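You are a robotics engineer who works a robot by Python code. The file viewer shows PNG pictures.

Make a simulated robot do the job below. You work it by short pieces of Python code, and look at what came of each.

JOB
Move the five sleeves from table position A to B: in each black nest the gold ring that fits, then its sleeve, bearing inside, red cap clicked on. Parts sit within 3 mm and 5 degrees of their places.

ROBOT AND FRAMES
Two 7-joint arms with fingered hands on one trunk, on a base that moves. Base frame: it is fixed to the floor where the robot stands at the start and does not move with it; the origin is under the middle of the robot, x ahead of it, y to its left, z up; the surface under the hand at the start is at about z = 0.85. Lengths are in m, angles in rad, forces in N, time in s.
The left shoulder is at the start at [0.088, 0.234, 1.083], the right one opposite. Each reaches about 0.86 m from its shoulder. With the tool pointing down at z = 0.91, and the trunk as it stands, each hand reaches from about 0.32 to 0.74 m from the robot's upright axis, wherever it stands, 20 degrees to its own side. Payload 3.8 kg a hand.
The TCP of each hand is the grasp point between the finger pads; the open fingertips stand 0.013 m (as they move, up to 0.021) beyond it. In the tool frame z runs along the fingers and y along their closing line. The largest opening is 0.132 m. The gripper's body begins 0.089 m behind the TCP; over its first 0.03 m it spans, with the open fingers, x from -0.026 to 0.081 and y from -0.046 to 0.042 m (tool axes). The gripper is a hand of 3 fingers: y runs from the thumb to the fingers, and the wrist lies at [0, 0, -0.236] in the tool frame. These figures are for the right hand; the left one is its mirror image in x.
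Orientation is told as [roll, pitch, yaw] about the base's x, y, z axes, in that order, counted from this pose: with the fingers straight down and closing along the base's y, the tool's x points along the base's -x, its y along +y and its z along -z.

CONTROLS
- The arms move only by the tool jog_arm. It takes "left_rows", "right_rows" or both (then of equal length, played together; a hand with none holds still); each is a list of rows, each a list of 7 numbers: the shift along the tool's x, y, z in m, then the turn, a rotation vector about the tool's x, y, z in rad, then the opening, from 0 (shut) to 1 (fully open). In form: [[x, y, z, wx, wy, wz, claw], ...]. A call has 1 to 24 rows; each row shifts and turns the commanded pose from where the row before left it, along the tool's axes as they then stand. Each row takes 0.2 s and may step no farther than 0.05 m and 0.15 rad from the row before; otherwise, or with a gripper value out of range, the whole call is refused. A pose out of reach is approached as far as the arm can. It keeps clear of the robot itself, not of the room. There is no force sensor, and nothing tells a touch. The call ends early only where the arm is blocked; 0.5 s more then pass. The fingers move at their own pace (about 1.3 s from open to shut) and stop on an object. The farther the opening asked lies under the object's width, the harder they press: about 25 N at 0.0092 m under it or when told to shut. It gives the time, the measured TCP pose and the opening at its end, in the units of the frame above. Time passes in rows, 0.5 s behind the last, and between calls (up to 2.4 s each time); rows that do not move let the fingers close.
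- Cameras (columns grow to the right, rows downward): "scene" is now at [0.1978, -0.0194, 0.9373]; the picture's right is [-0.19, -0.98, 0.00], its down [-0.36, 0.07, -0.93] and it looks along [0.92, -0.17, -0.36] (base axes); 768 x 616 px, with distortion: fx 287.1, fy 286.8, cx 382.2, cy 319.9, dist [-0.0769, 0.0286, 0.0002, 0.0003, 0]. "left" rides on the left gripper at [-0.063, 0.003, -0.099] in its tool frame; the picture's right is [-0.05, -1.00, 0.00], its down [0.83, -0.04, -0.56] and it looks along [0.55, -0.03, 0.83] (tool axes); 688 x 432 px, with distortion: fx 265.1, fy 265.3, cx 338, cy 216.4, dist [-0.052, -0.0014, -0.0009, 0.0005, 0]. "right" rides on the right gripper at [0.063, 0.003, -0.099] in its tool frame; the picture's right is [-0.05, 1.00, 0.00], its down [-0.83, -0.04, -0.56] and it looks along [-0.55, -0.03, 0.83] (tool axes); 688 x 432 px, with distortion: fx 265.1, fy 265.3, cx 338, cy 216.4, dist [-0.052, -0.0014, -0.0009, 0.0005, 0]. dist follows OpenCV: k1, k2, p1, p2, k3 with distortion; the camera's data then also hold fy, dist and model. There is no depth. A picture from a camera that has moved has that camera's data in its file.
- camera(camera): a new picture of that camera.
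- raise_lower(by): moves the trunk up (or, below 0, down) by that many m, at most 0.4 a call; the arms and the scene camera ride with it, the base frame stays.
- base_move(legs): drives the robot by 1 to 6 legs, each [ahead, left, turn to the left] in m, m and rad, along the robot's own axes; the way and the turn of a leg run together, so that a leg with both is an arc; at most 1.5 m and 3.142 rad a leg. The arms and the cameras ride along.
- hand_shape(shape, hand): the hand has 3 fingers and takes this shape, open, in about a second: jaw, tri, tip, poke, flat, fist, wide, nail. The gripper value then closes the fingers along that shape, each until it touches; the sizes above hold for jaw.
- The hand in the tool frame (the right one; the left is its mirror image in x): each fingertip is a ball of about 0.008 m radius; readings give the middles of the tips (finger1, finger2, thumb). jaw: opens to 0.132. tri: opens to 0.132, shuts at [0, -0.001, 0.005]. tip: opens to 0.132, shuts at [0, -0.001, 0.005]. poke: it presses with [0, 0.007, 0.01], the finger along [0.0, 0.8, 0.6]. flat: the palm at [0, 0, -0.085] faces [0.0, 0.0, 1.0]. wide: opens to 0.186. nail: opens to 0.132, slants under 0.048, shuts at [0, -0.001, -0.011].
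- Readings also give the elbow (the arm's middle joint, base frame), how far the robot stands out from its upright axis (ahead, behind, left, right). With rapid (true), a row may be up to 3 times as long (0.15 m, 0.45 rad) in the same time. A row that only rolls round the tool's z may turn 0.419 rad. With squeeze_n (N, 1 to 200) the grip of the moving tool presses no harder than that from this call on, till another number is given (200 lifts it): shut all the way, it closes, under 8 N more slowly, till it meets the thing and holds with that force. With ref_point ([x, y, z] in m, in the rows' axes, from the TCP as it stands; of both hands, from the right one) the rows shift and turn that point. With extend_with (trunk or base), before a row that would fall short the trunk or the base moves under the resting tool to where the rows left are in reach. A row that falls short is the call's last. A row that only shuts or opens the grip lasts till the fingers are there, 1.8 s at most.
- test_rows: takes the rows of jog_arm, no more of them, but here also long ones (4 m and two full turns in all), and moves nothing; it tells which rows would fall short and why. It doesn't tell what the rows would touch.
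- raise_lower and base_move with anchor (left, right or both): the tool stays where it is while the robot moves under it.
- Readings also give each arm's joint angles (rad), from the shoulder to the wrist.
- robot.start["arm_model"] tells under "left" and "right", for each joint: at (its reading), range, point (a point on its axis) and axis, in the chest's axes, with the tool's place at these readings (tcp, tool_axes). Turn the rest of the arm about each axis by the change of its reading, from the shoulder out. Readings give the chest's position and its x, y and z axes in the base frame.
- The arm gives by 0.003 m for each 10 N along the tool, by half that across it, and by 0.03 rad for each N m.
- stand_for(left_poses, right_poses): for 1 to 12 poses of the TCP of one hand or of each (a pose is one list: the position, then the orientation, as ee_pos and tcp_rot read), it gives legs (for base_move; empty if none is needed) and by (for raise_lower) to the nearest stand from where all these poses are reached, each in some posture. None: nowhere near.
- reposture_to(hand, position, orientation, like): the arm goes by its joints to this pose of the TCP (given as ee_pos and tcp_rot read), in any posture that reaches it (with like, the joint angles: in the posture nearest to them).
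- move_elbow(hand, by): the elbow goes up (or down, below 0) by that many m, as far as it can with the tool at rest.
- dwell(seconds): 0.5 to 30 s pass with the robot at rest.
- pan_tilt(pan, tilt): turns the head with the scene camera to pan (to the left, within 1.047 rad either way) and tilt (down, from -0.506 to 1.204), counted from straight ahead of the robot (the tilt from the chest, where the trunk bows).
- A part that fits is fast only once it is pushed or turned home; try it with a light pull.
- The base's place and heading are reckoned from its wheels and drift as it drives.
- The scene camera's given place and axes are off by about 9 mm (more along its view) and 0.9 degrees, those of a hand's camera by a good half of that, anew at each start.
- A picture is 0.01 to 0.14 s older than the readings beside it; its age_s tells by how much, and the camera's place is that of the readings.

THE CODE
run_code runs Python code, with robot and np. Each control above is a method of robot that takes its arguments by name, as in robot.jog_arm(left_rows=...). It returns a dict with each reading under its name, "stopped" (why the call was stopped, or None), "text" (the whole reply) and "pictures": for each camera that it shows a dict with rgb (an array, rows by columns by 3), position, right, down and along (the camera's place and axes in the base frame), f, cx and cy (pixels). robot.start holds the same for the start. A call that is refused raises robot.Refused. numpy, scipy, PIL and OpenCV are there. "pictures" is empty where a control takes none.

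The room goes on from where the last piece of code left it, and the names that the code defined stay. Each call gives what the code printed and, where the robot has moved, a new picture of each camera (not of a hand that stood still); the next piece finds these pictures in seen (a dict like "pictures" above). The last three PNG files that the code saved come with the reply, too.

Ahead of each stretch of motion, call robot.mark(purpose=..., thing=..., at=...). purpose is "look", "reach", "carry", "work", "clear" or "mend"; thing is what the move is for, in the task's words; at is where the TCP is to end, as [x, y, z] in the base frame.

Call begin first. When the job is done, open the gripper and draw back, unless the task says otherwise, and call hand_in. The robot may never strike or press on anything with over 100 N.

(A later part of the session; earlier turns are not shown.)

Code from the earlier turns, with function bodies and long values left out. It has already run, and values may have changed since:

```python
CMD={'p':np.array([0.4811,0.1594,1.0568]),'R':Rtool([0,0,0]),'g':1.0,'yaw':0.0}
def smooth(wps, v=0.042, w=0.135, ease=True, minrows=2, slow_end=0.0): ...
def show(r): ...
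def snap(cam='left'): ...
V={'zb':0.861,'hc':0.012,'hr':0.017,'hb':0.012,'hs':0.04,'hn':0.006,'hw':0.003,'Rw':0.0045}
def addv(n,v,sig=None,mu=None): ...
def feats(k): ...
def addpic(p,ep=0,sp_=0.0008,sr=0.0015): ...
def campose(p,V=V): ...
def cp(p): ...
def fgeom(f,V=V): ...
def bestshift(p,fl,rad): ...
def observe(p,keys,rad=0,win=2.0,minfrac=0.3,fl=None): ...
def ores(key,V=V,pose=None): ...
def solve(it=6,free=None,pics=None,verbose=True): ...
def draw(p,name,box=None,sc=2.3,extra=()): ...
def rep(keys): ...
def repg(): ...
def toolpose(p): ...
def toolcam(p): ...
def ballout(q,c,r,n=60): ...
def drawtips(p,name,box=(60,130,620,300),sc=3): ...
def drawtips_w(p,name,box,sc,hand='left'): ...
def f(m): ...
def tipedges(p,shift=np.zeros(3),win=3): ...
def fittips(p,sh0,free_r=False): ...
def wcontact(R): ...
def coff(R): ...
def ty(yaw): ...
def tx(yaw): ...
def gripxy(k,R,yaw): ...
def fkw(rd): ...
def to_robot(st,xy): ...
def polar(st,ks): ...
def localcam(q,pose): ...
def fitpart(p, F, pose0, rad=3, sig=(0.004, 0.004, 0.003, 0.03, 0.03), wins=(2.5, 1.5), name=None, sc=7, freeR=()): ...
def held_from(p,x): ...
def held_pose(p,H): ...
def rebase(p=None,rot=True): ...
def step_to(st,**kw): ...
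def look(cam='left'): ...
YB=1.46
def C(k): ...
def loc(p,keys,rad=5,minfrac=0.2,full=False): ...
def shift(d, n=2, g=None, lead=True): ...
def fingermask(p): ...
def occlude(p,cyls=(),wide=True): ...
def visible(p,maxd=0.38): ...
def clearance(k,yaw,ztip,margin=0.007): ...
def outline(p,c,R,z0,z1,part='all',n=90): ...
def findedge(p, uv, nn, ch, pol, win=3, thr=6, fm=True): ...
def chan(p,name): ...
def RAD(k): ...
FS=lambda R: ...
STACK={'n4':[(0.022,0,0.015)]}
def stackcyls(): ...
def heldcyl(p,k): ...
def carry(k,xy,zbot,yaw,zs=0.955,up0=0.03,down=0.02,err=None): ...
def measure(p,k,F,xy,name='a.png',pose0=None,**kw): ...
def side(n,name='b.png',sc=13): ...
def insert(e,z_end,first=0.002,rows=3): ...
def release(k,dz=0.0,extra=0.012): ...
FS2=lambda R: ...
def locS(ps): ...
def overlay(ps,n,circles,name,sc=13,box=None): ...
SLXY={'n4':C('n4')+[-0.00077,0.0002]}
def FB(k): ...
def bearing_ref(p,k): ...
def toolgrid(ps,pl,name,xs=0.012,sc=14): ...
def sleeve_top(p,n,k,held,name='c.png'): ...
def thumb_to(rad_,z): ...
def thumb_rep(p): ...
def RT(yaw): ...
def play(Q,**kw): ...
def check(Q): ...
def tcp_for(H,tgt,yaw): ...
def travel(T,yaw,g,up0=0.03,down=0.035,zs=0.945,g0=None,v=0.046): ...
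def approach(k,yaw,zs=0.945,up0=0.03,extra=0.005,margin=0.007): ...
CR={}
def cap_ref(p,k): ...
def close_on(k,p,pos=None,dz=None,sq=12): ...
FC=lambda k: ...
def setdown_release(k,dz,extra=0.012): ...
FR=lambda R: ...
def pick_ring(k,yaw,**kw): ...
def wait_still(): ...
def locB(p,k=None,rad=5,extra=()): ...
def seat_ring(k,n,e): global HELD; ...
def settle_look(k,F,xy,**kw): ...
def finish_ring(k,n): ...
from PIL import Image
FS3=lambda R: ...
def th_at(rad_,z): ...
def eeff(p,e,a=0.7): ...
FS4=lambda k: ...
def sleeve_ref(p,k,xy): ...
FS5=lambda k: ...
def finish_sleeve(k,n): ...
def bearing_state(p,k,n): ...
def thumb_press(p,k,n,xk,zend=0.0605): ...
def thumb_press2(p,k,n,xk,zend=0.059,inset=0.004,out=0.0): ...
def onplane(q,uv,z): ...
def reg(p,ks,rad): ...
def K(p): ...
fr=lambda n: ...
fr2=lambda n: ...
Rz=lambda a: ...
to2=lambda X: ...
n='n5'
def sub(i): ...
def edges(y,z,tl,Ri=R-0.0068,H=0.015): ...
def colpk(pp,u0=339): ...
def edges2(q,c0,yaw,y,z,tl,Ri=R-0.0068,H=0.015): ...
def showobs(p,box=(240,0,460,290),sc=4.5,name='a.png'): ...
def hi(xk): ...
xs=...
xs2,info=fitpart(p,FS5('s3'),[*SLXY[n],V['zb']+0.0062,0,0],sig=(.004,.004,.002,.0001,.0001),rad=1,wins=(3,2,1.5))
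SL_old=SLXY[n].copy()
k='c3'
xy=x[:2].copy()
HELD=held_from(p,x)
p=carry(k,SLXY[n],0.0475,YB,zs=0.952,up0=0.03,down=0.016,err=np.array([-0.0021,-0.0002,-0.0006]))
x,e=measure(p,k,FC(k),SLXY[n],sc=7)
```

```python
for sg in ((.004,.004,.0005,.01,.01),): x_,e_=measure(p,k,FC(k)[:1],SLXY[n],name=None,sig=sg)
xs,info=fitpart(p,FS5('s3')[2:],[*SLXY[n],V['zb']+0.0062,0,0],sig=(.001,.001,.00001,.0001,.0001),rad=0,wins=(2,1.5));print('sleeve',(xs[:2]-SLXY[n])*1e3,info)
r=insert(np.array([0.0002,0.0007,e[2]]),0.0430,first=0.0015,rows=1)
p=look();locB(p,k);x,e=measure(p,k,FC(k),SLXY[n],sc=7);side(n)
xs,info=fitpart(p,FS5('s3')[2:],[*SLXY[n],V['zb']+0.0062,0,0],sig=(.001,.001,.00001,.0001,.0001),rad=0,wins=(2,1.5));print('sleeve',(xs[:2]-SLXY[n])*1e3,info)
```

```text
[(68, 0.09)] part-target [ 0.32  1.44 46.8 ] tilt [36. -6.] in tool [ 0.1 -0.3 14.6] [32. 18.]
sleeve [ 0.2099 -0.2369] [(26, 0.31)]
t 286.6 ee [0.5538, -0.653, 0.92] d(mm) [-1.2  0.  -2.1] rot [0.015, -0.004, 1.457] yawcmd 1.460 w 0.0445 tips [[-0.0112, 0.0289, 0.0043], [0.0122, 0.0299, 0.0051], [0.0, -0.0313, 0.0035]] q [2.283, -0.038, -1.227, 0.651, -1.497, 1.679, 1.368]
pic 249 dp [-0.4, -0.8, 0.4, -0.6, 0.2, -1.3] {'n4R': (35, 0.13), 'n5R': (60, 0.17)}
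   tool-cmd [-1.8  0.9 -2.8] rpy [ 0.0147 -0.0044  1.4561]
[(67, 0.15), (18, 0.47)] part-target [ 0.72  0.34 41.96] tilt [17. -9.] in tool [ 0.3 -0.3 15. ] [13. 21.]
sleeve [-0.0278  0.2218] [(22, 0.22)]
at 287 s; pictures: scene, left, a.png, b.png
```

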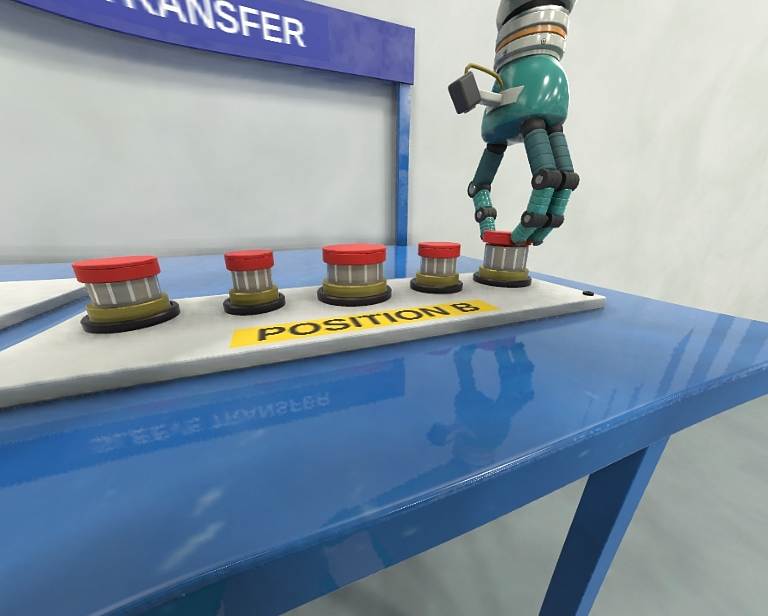

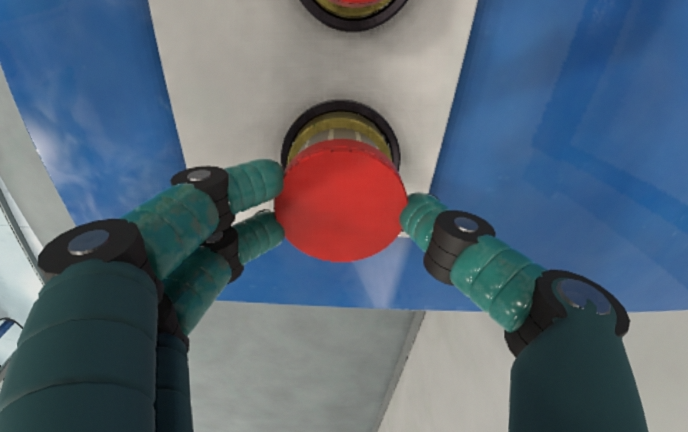

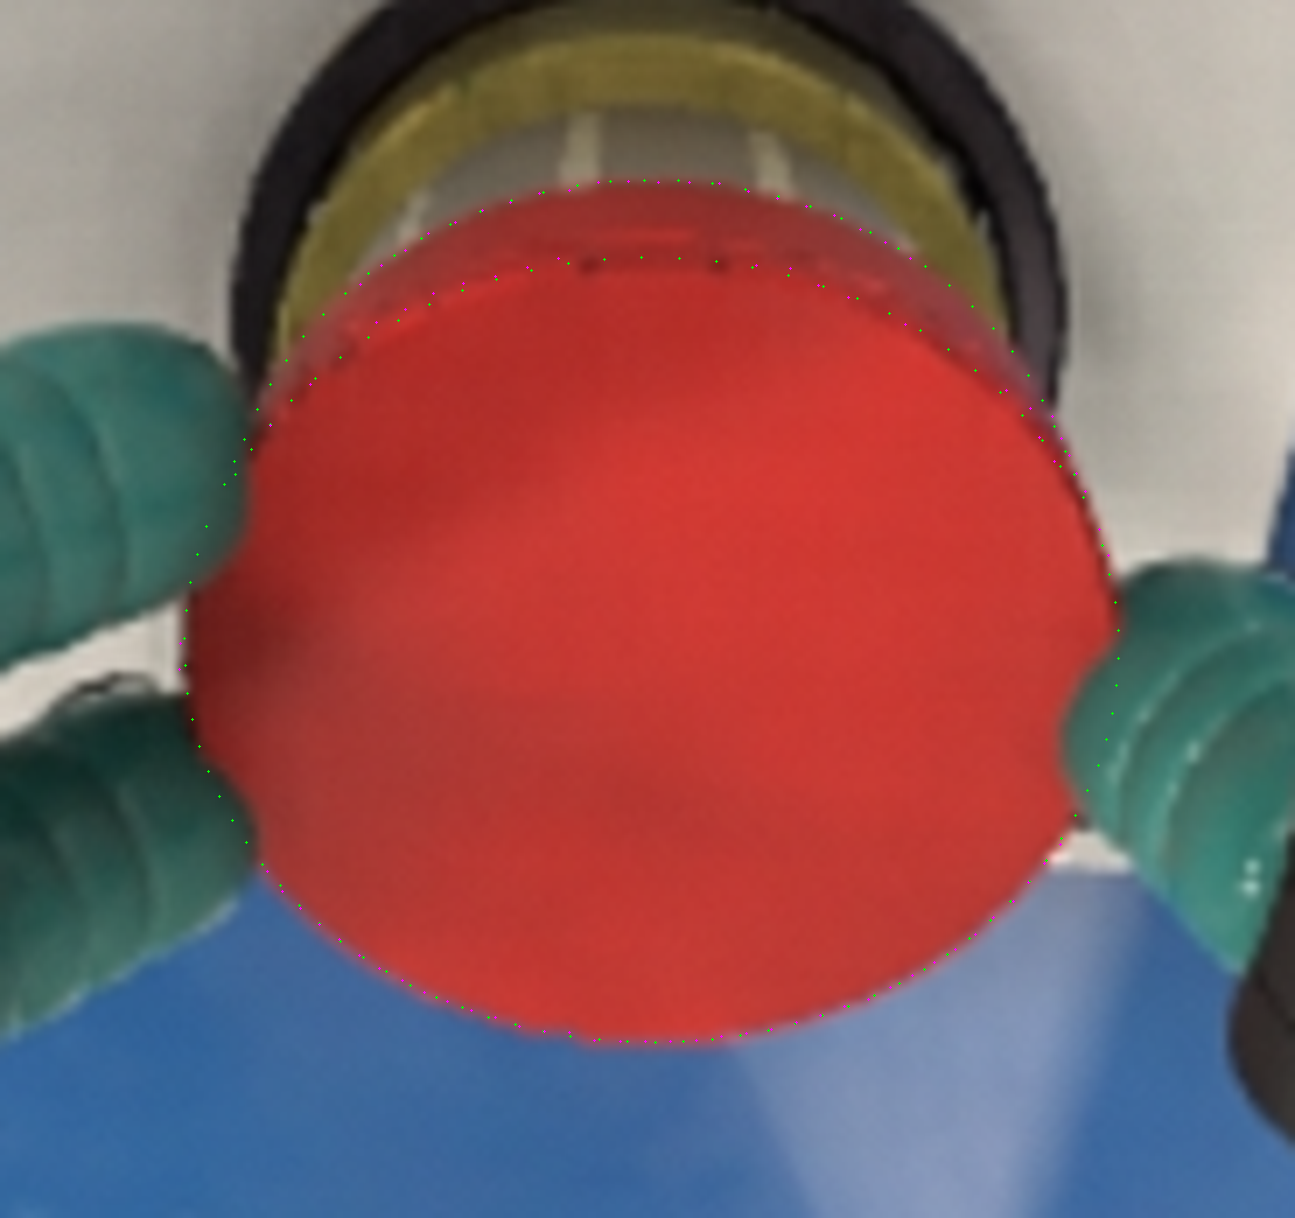

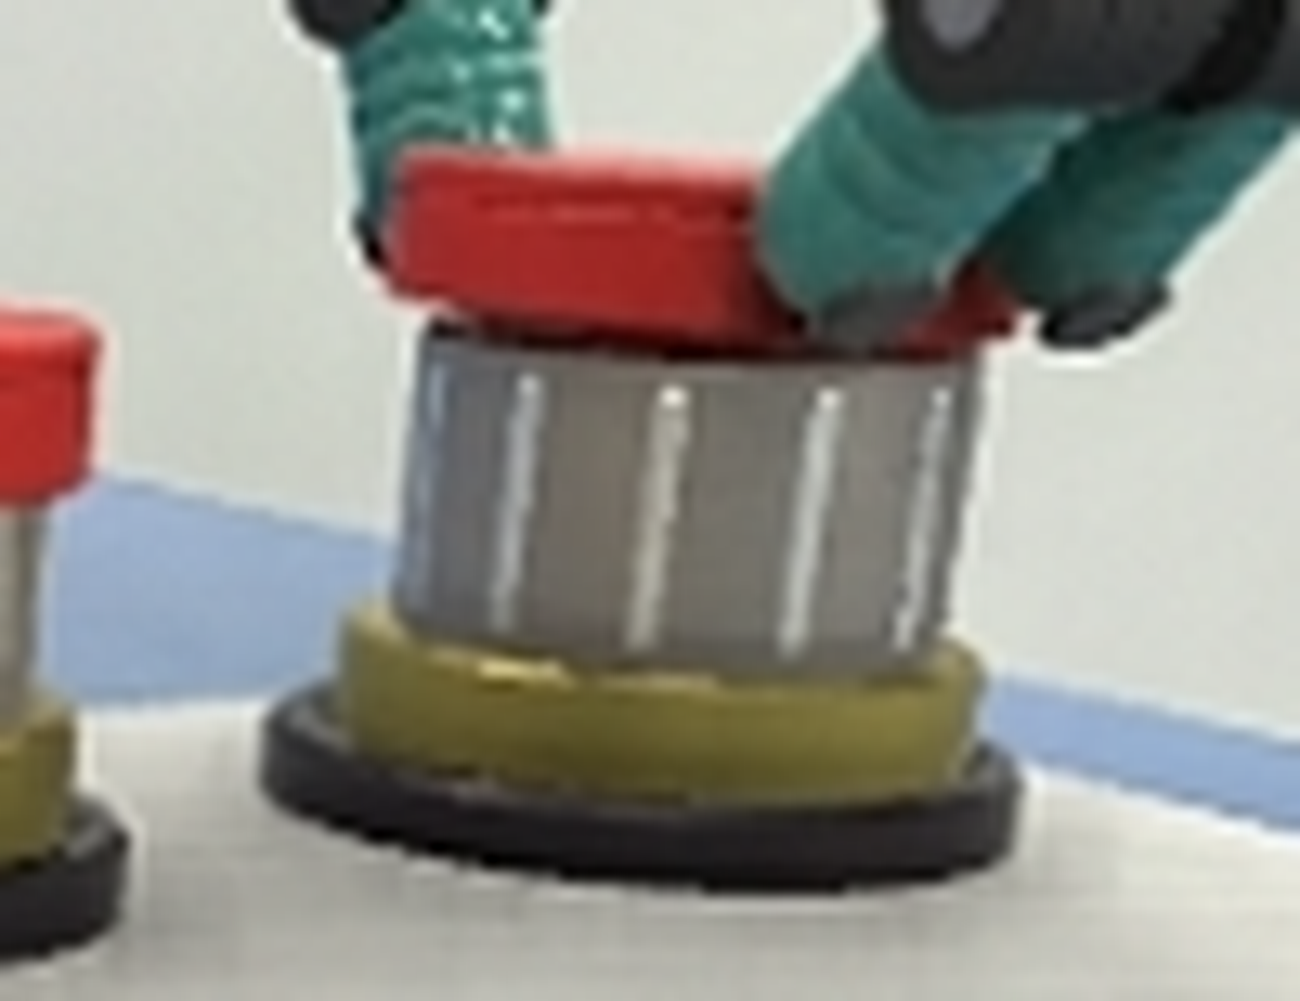

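```python
robot.mark(purpose='work',thing='red cap',at=[round(float(v),3) for v in CMD['p']+[0,0,-0.012]])
r=insert(np.array([0.0004,0.0002,e[2]]),0.0328,first=0.002,rows=2)
p=look();locB(p,k);x,e=measure(p,k,FC(k),SLXY[n],sc=7);side(n)
```

```text
t 287.5 ee [0.5528, -0.6527, 0.9112] d(mm) [-1.8  0.5 -1.8] rot [0.013, -0.004, 1.457] yawcmd 1.460 w 0.0445 tips [[-0.0112, 0.0289, 0.0043], [0.0122, 0.0299, 0.0051], [0.0, -0.0313, 0.0035]] q [2.269, -0.044, -1.236, 0.653, -1.504, 1.665, 1.372]
pic 251 dp [-0.8, 0.5, 0.4, 0.0, 0.3, 0.5] {'n4R': (32, 0.13), 'n5R': (59, 0.21)}
   tool-cmd [-2.2  0.1 -2.2] rpy [ 0.0143 -0.005   1.4551]
[(62, 0.13), (27, 0.53)] part-target [-0.07 -0.54 33.8 ] tilt [ 21. -19.] in tool [ 0.2 -0.3 14.6] [18. 31.]
at 288 s; pictures: scene, left, a.png, b.png
```

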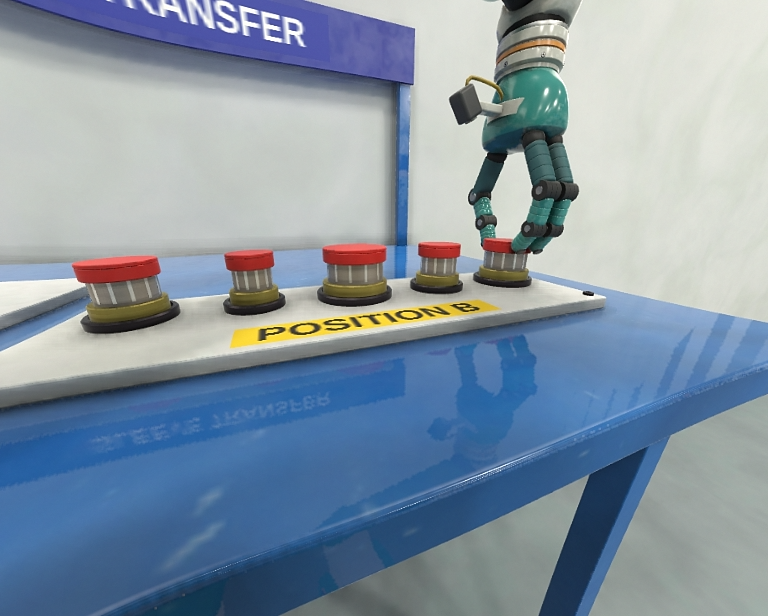

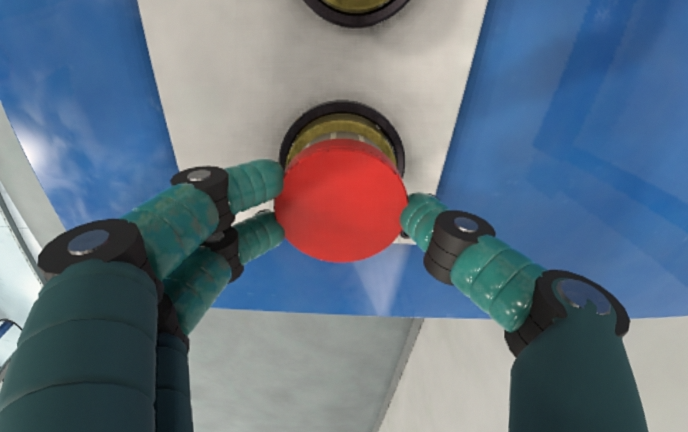

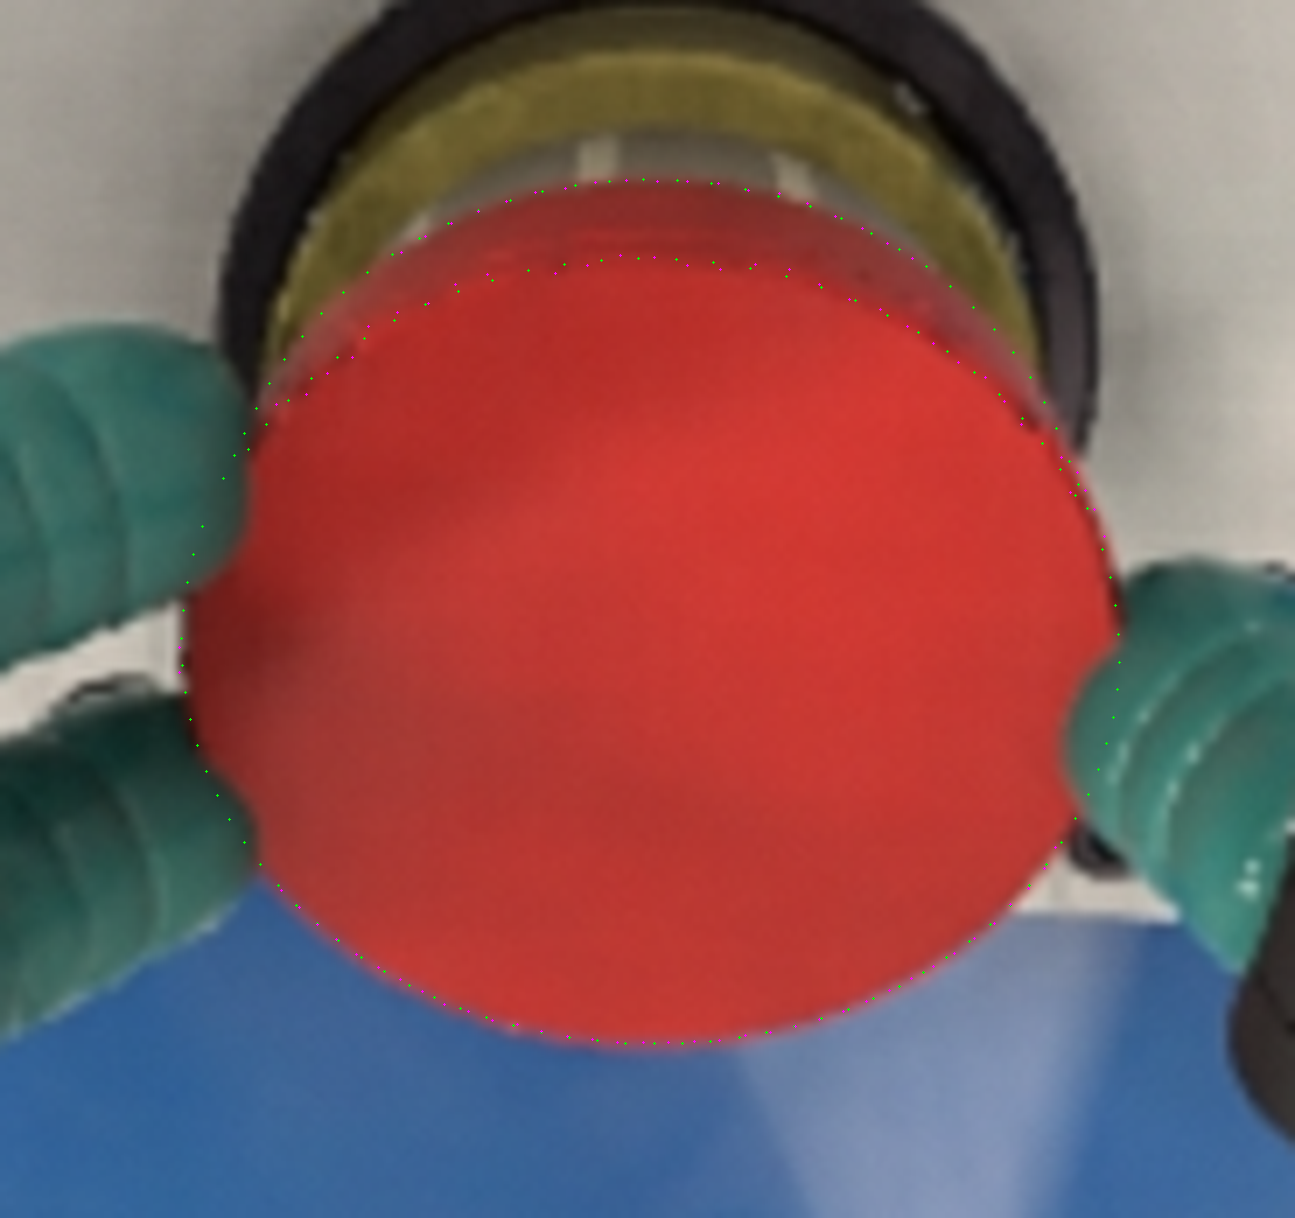

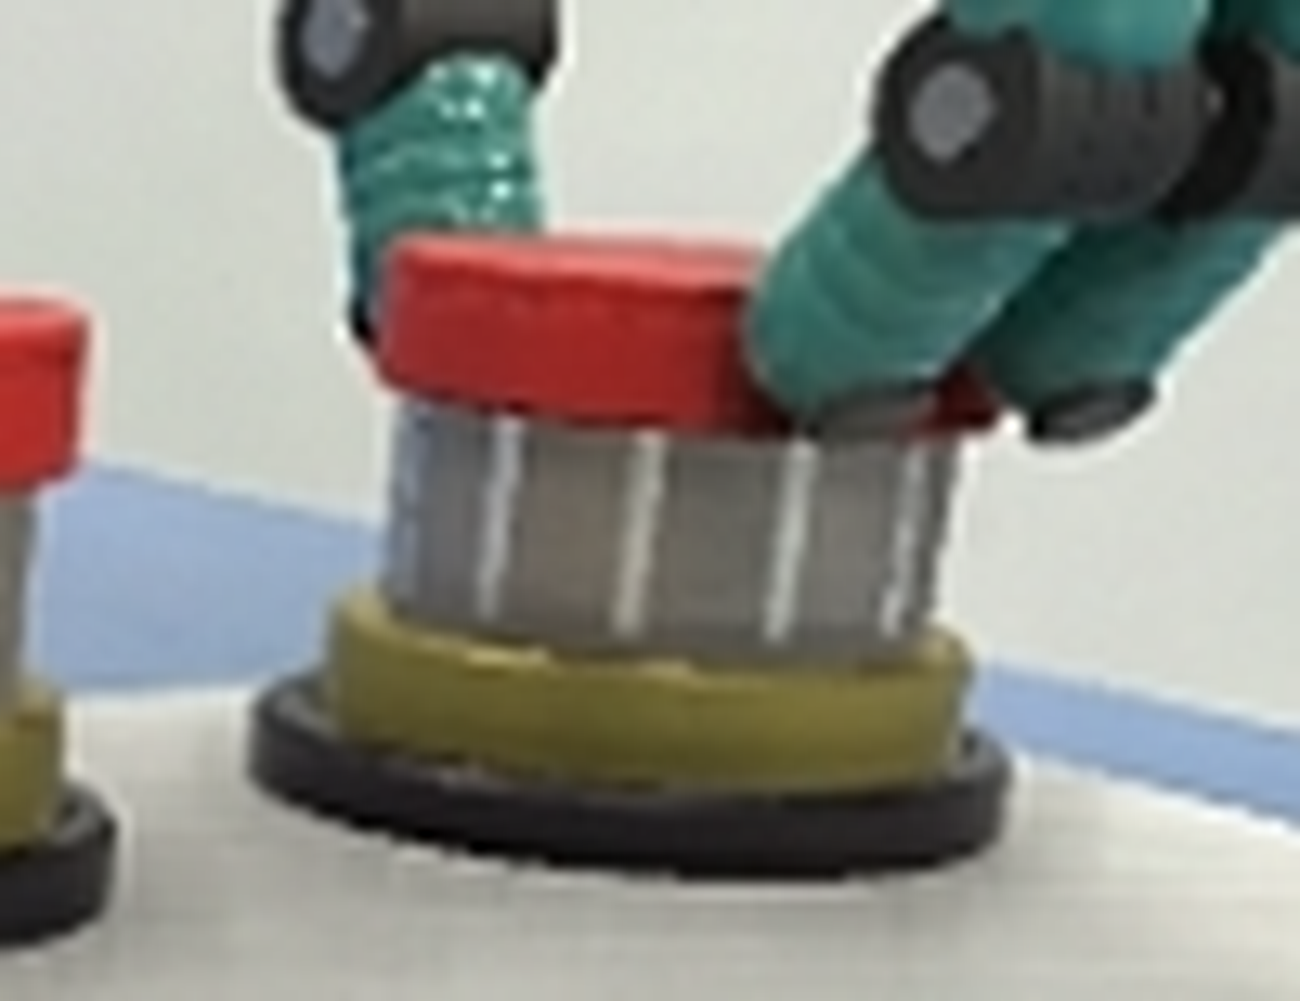

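```python
r=play(shift([0,0.0003,-0.008],4),squeeze_n=22)
p=look();locB(p,k);x,e=measure(p,k,FC(k),SLXY[n],sc=7,name=None);side(n)
```

```text
t 288.7 ee [0.5528, -0.6529, 0.9074] d(mm) [-1.8  0.   2.4] rot [0.015, 0.0, 1.459] yawcmd 1.460 w 0.0441 tips [[-0.0112, 0.0289, 0.0043], [0.0122, 0.0299, 0.0051], [0.0002, -0.0305, 0.0045]] q [2.26, -0.038, -1.237, 0.665, -1.506, 1.658, 1.375]
pic 253 dp [-0.3, -0.7, 0.6, -0.4, 0.1, -0.1] {'n4R': (31, 0.1), 'n5R': (57, 0.11)}
   tool-cmd [-1.8  0.3  2.9] rpy [ 0.0153 -0.0022  1.4575]
[(59, 0.14), (24, 0.54)] part-target [ 0.06 -0.2  32.5 ] tilt [  5. -15.] in tool [ 0.3 -0.  13. ] [ 4. 30.]
at 289 s; pictures: scene, left, b.png
```

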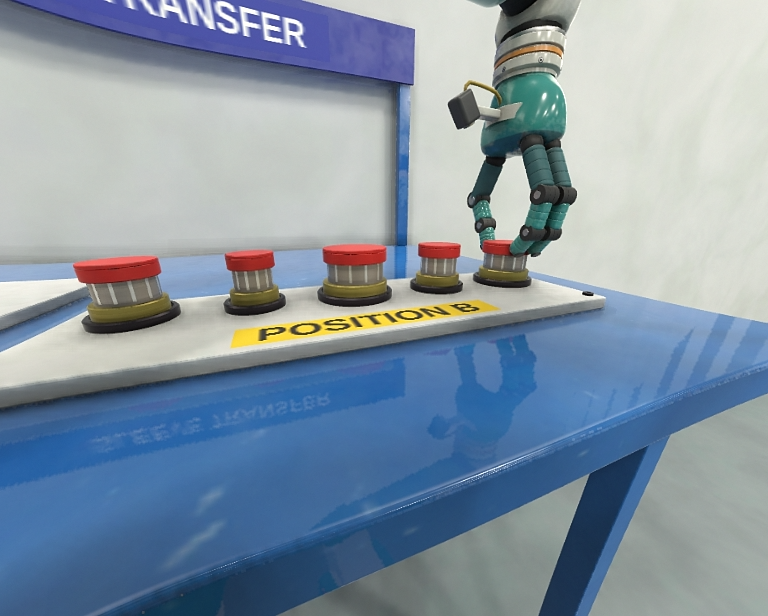

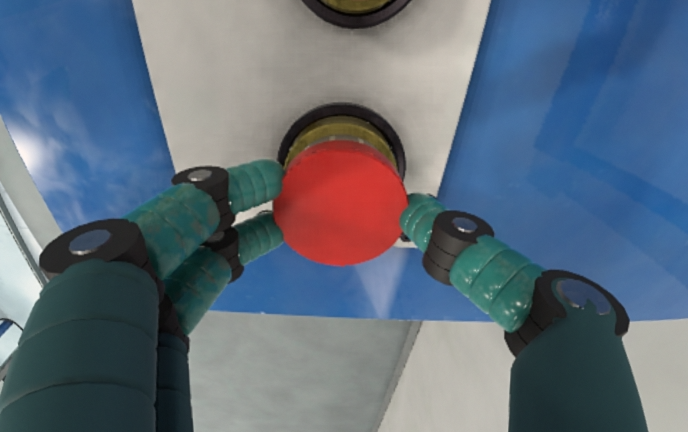

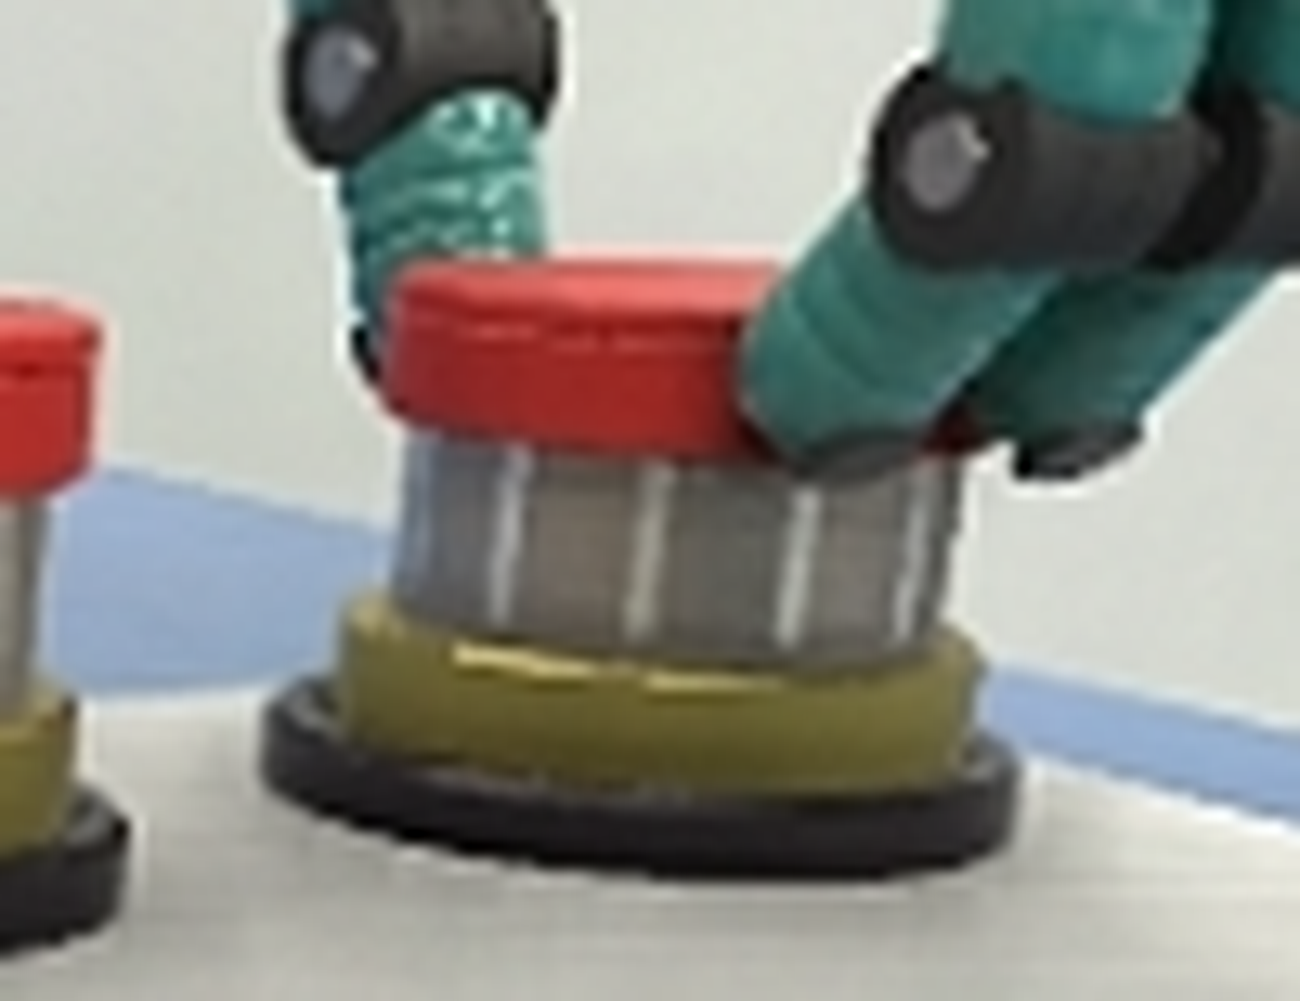

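```python
robot.mark(purpose='work',thing='red cap (light pull check)',at=[round(float(v),3) for v in CMD['p']+[0,0,0.011]])
r=play(shift([0,0,0.011],3))
p=look();locB(p,k);x,e=measure(p,k,FC(k),SLXY[n],sc=7,name=None);side(n)
```

```text
t 289.7 ee [0.5536, -0.6538, 0.914] d(mm) [-1.  -0.9 -2. ] rot [0.016, -0.003, 1.457] yawcmd 1.460 w 0.0441 tips [[-0.0112, 0.0289, 0.0043], [0.0122, 0.0299, 0.0051], [0.0002, -0.0305, 0.0045]] q [2.274, -0.045, -1.234, 0.642, -1.501, 1.67, 1.365]
pic 255 dp [-0.2, 0.5, -0.9, 0.3, 0.1, 0.2] {'n4R': (31, 0.16), 'n5R': (60, 0.19)}
   tool-cmd [-1.4 -0.5 -2.2] rpy [ 0.016  -0.0064  1.4564]
[(62, 0.17), (18, 0.46)] part-target [ 0.6  -1.04 36.81] tilt [12. -4.] in tool [ 0.4 -0.3 14.6] [ 6. 19.]
at 290 s; pictures: scene, left, b.png
```

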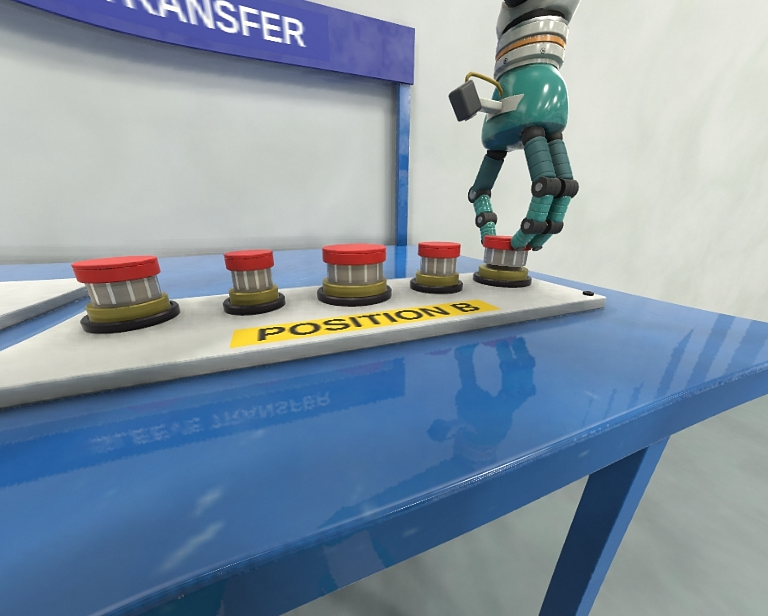

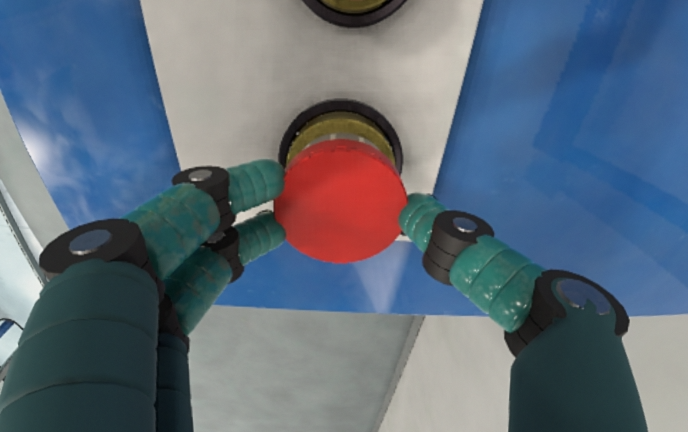

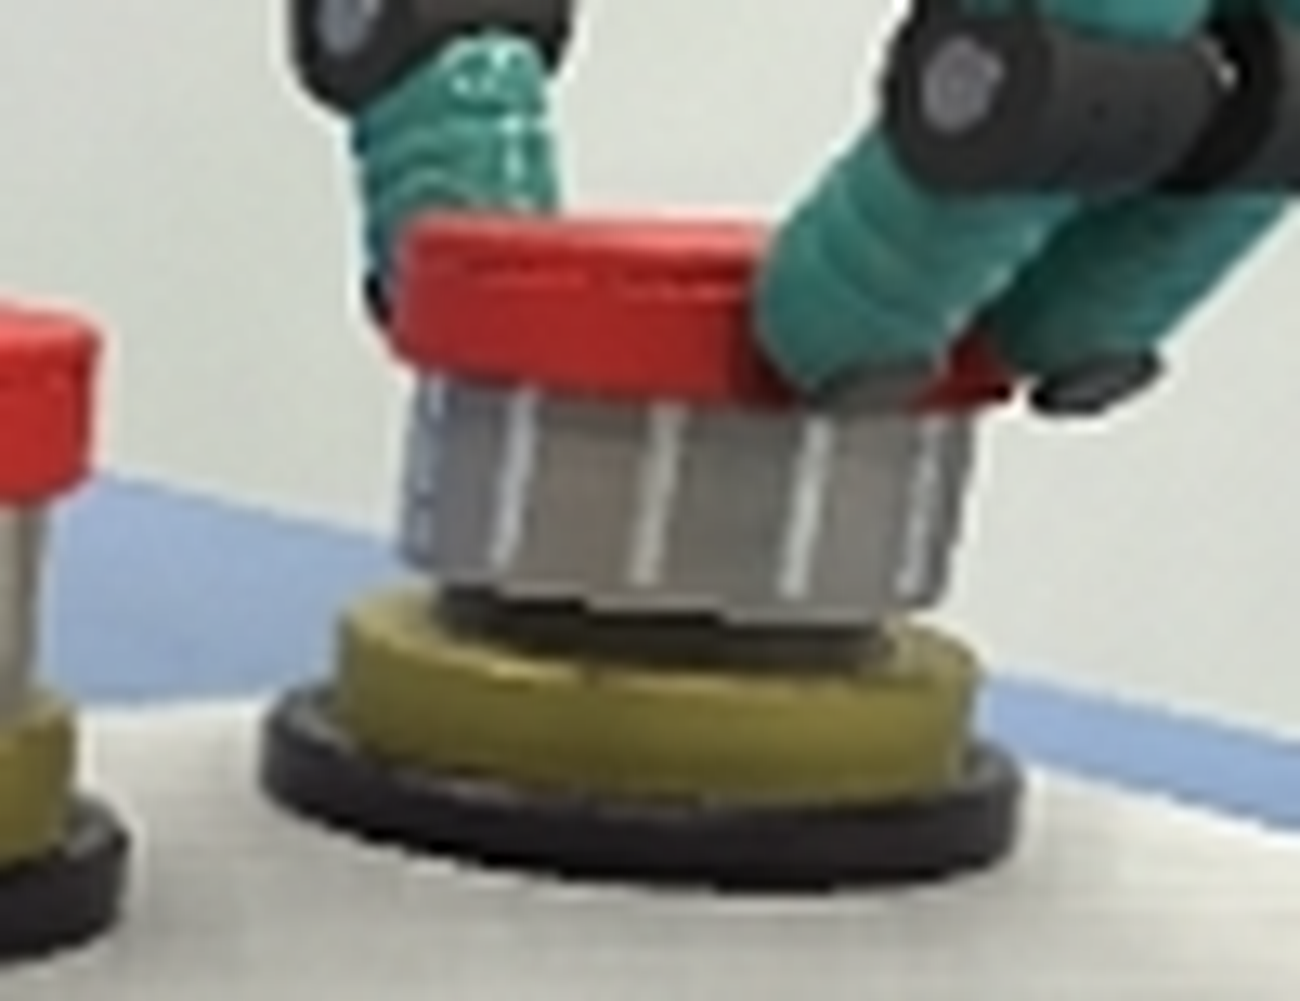

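```python
p=setdown_release(k,-0.0050)
STACK[n].append((RAD(k),0.033,0.045))
locB(p);x,e=measure(p,k,FC(k),SLXY[n],pose0=[*SLXY[n],V['zb']+0.033,0,0],sc=7,name=None);side(n)
```

```text
t 290.4 ee [0.5539, -0.6541, 0.9103] d(mm) [-0.7 -1.2 -0.7] rot [0.016, -0.003, 1.457] yawcmd 1.460 w 0.0441 tips [[-0.0112, 0.0289, 0.0043], [0.0122, 0.0299, 0.0051], [0.0002, -0.0305, 0.0045]] q [2.267, -0.045, -1.237, 0.649, -1.504, 1.663, 1.368]
t 291.5 ee [0.5539, -0.6541, 0.9104] d(mm) [-0.7 -1.2 -0.6] rot [0.016, -0.003, 1.457] yawcmd 1.460 w 0.0632 tips [[-0.0119, 0.0389, 0.0057], [0.0115, 0.0388, 0.0056], [-0.0007, -0.041, 0.0047]] q [2.267, -0.044, -1.237, 0.649, -1.503, 1.663, 1.368]
pic 257 dp [-0.2, 0.2, 0.8, -0.6, -0.3, -1.8] {'n4R': (31, 0.11), 'n5R': (62, 0.2), 'wBfrw': (22, 0.11)}
   tool-cmd [-1.3 -0.5 -0.8] rpy [ 0.0151 -0.0041  1.4565]
[(85, 0.22), (24, 0.62)] part-target [ 0.61 -0.21 33.11] tilt [  2. -17.] in tool [-0.5 -0.1 14.7] [-0. 31.]
at 292 s; pictures: scene, left, b.png
```

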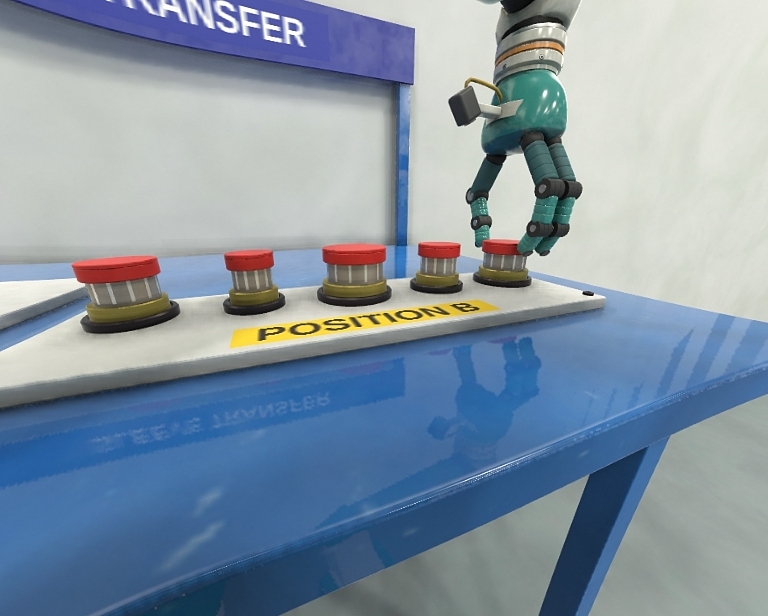

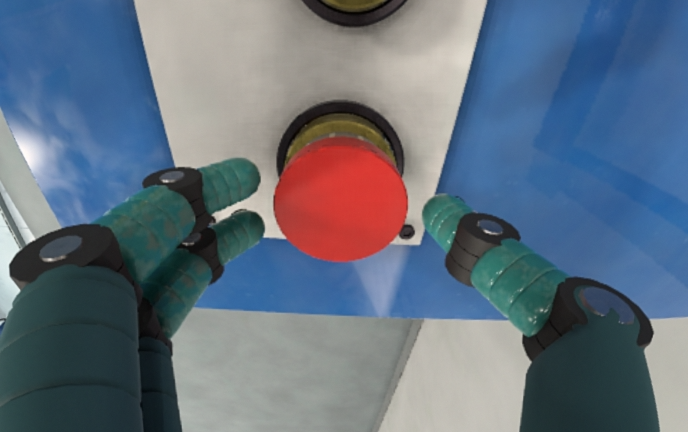

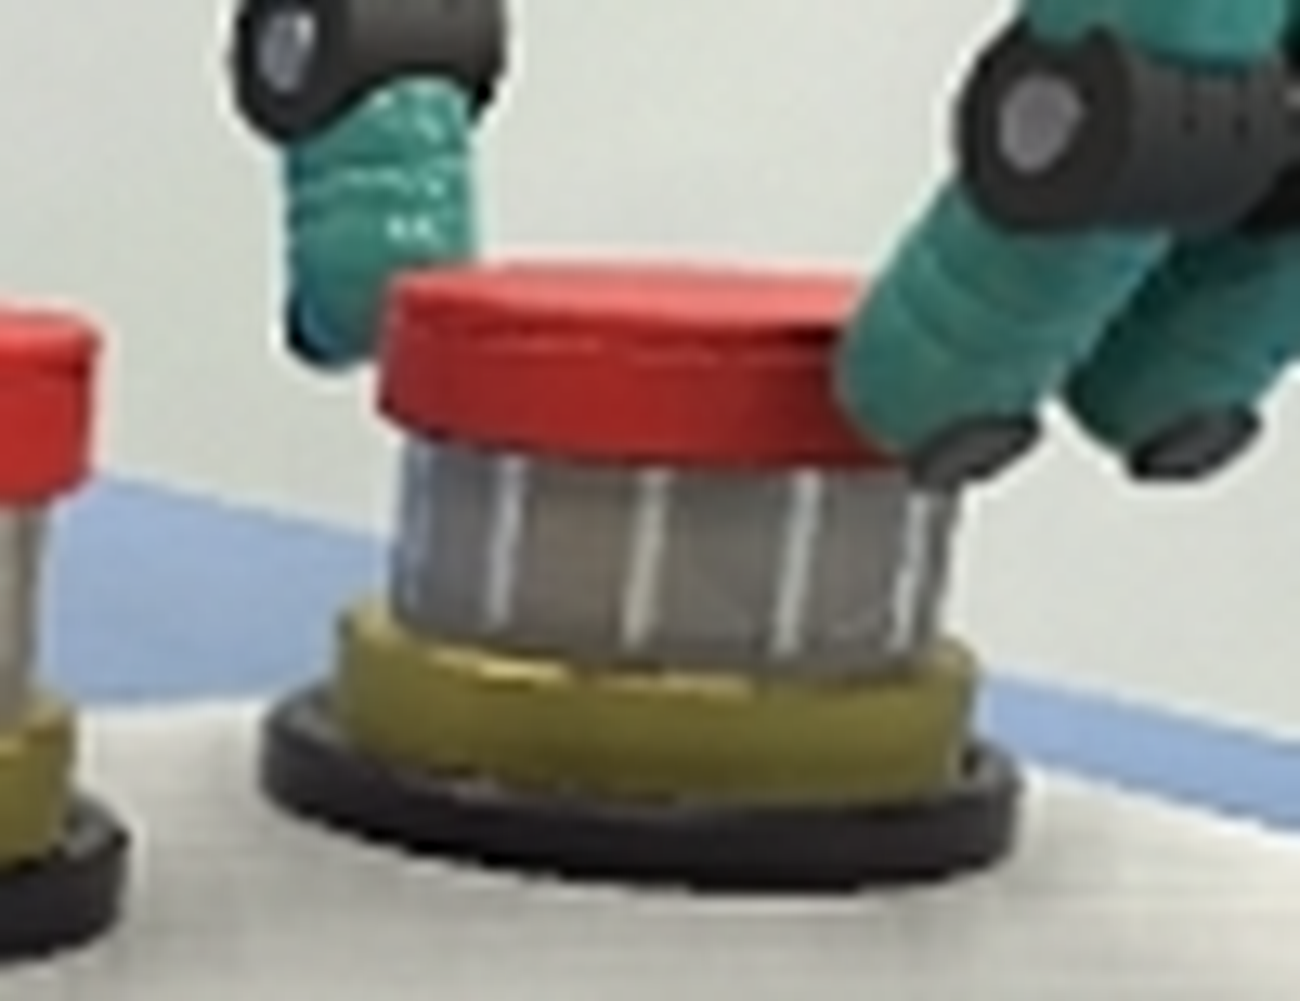

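```python
c=CMD['p'].copy();T=np.array([0.535,-0.36,1.03])
w=[(c[0],c[1],c[2]+0.035,YB,CMD['g']+0.1),(c[0]-0.003,c[1]+0.05,c[2]+0.075,YB,0.8),(*T,YB,1.0)]
Q=smooth(w,v=0.044);print(len(Q),check(Q));assert check(Q) is None
robot.mark(purpose='clear',thing='finished sleeves',at=[float(v) for v in T])
r=play(Q)
ps=snap('scene');im=Image.fromarray(ps['rgb']).crop((50,220,560,350));im.resize((1530,390),Image.LANCZOS).save('a.png')
p=look();Image.fromarray(p['rgb']).resize((1376,864),Image.LANCZOS).save('b.png')
```

```text
10 None
t 294.0 ee [0.5343, -0.3569, 1.0284] d(mm) [-0.7  3.1 -1.6] rot [0.015, 0.0, 1.459] yawcmd 1.460 w 0.1314 tips [[-0.0122, 0.0735, 0.0048], [0.0117, 0.0738, 0.0047], [-0.0006, -0.0751, 0.0043]] q [2.271, 0.979, -1.124, 1.997, -1.098, 1.742, 1.791]
at 294 s; pictures: scene, left, a.png, b.png
```

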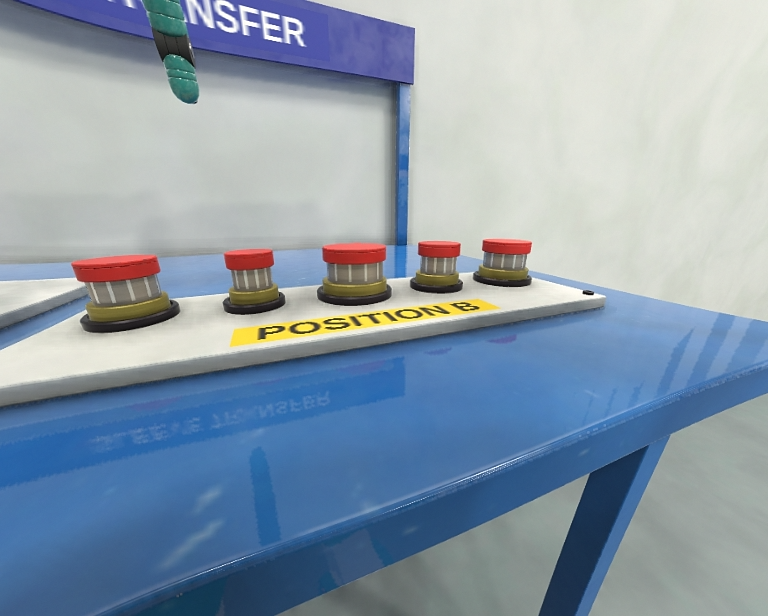

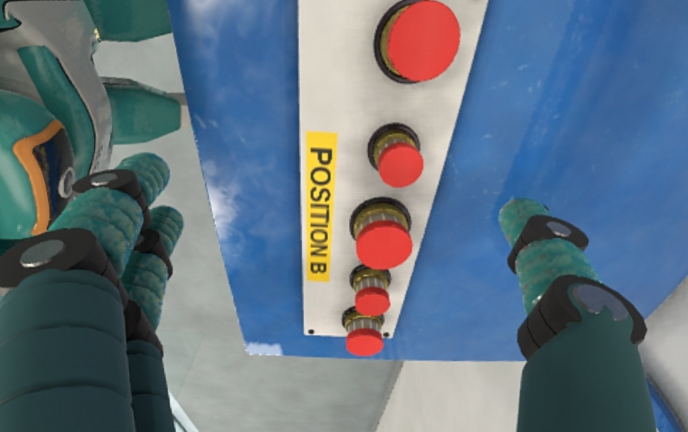

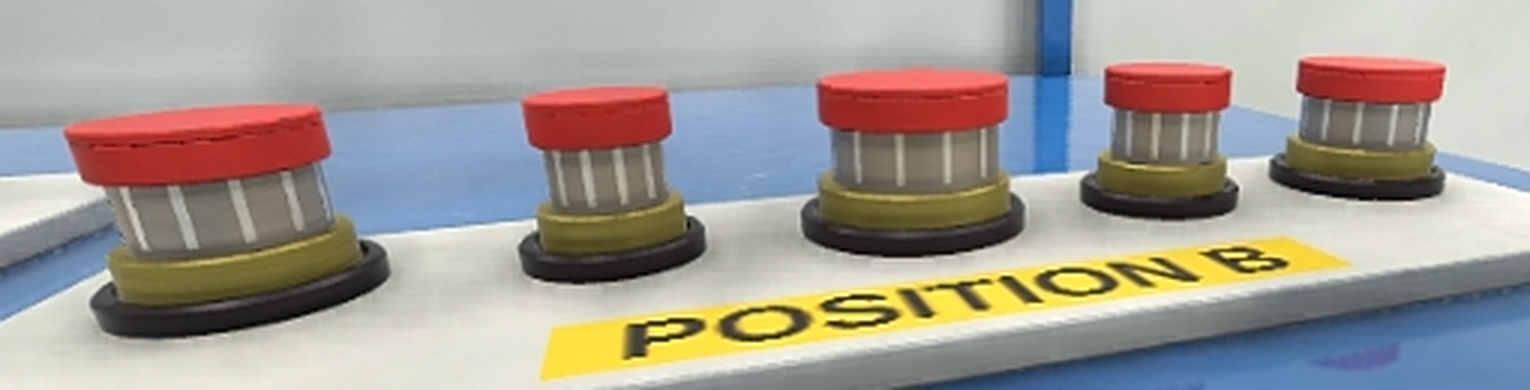

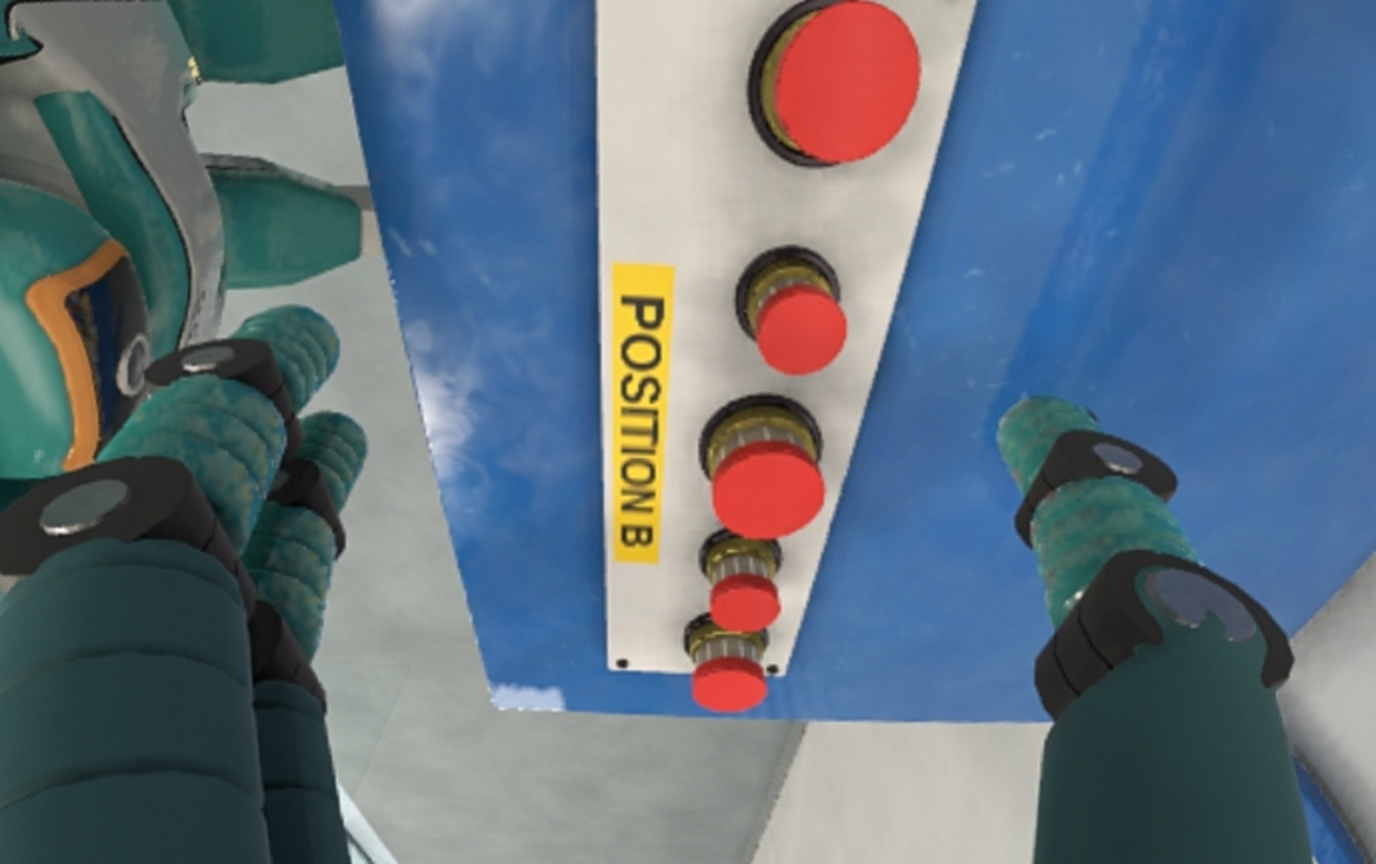

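```python
locB(p)
for nn,cc in (('n1',None),('n2',None),('n3',None),('n4',None),('n5',None)):
    Rc_=STACK[nn][-1][0];cc=[a for a in CR if abs(RAD(a)-Rc_)<1e-4][0]
    occlude(p,[(C(m),STACK[m][-1][0]+0.001,V['zb']+0.033,V['zb']+0.045) for m in STACK if m<nn],wide=False)
    x,info=fitpart(p,FC(cc)[:1],[*SLXY[nn],V['zb']+0.033,0,0],sig=(.001,.001,.004,.01,.01),rad=2);p['_occ']=None
    print(nn,cc,'nest R %.1f ring R %.1f'%(V[nn+'.R']*1e3,STACK[nn][0][0]*1e3),((x[:3]-[*C(nn),V['zb']])*1e3).round(1),(x[3:]*1e3).round(0),info)
```

```text
pic 260 dp [-0.3, 0.3, -0.4, -1.0, -0.4, -0.3] {'n1R': (56, 0.08), 'n2R': (67, 0.15), 'n3R': (75, 0.11), 'n4R': (35, 0.16), 'n5R': (28, 0.25), 'wBnrw': (16, 0.28), 'wBfrw': (16, 0.34)}
   tool-cmd [-0.8  2.5 -1.1] rpy [ 0.0155 -0.0008  1.4575]
n1 c4 nest R 29.7 ring R 24.5 [-0.3 -0.1 32.7] [3. 2.] [(65, 0.15)]
n2 c1 nest R 24.7 ring R 19.5 [-0.  -1.5 32.1] [0. 4.] [(101, 0.13)]
n3 c2 nest R 34.6 ring R 29.5 [-0.5 -1.3 32.6] [8. 1.] [(87, 0.12)]
n4 c5 nest R 27.1 ring R 22.0 [-0.8 -0.1 33.9] [11.  7.] [(86, 0.16)]
n5 c3 nest R 32.2 ring R 27.0 [  0.5 -10.3  27.7] [-2.  1.] [(108, 0.1)]
at 294 s; pictures: none, as the robot has not moved
```

```python
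x,info=fitpart(p,FC('c3')[:1],[*SLXY['n5'],V['zb']+0.033,0,0],sig=(.00002,.00002,.004,.001,.001),rad=2,name='a.png',sc=10);print(((x[:3]-[*C('n5'),V['zb']])*1e3).round(1),info)
side('n5')
```

```text
[-0.4 -0.7 33.4] [(108, 0.25)]
at 294 s; pictures: a.png, b.png
```

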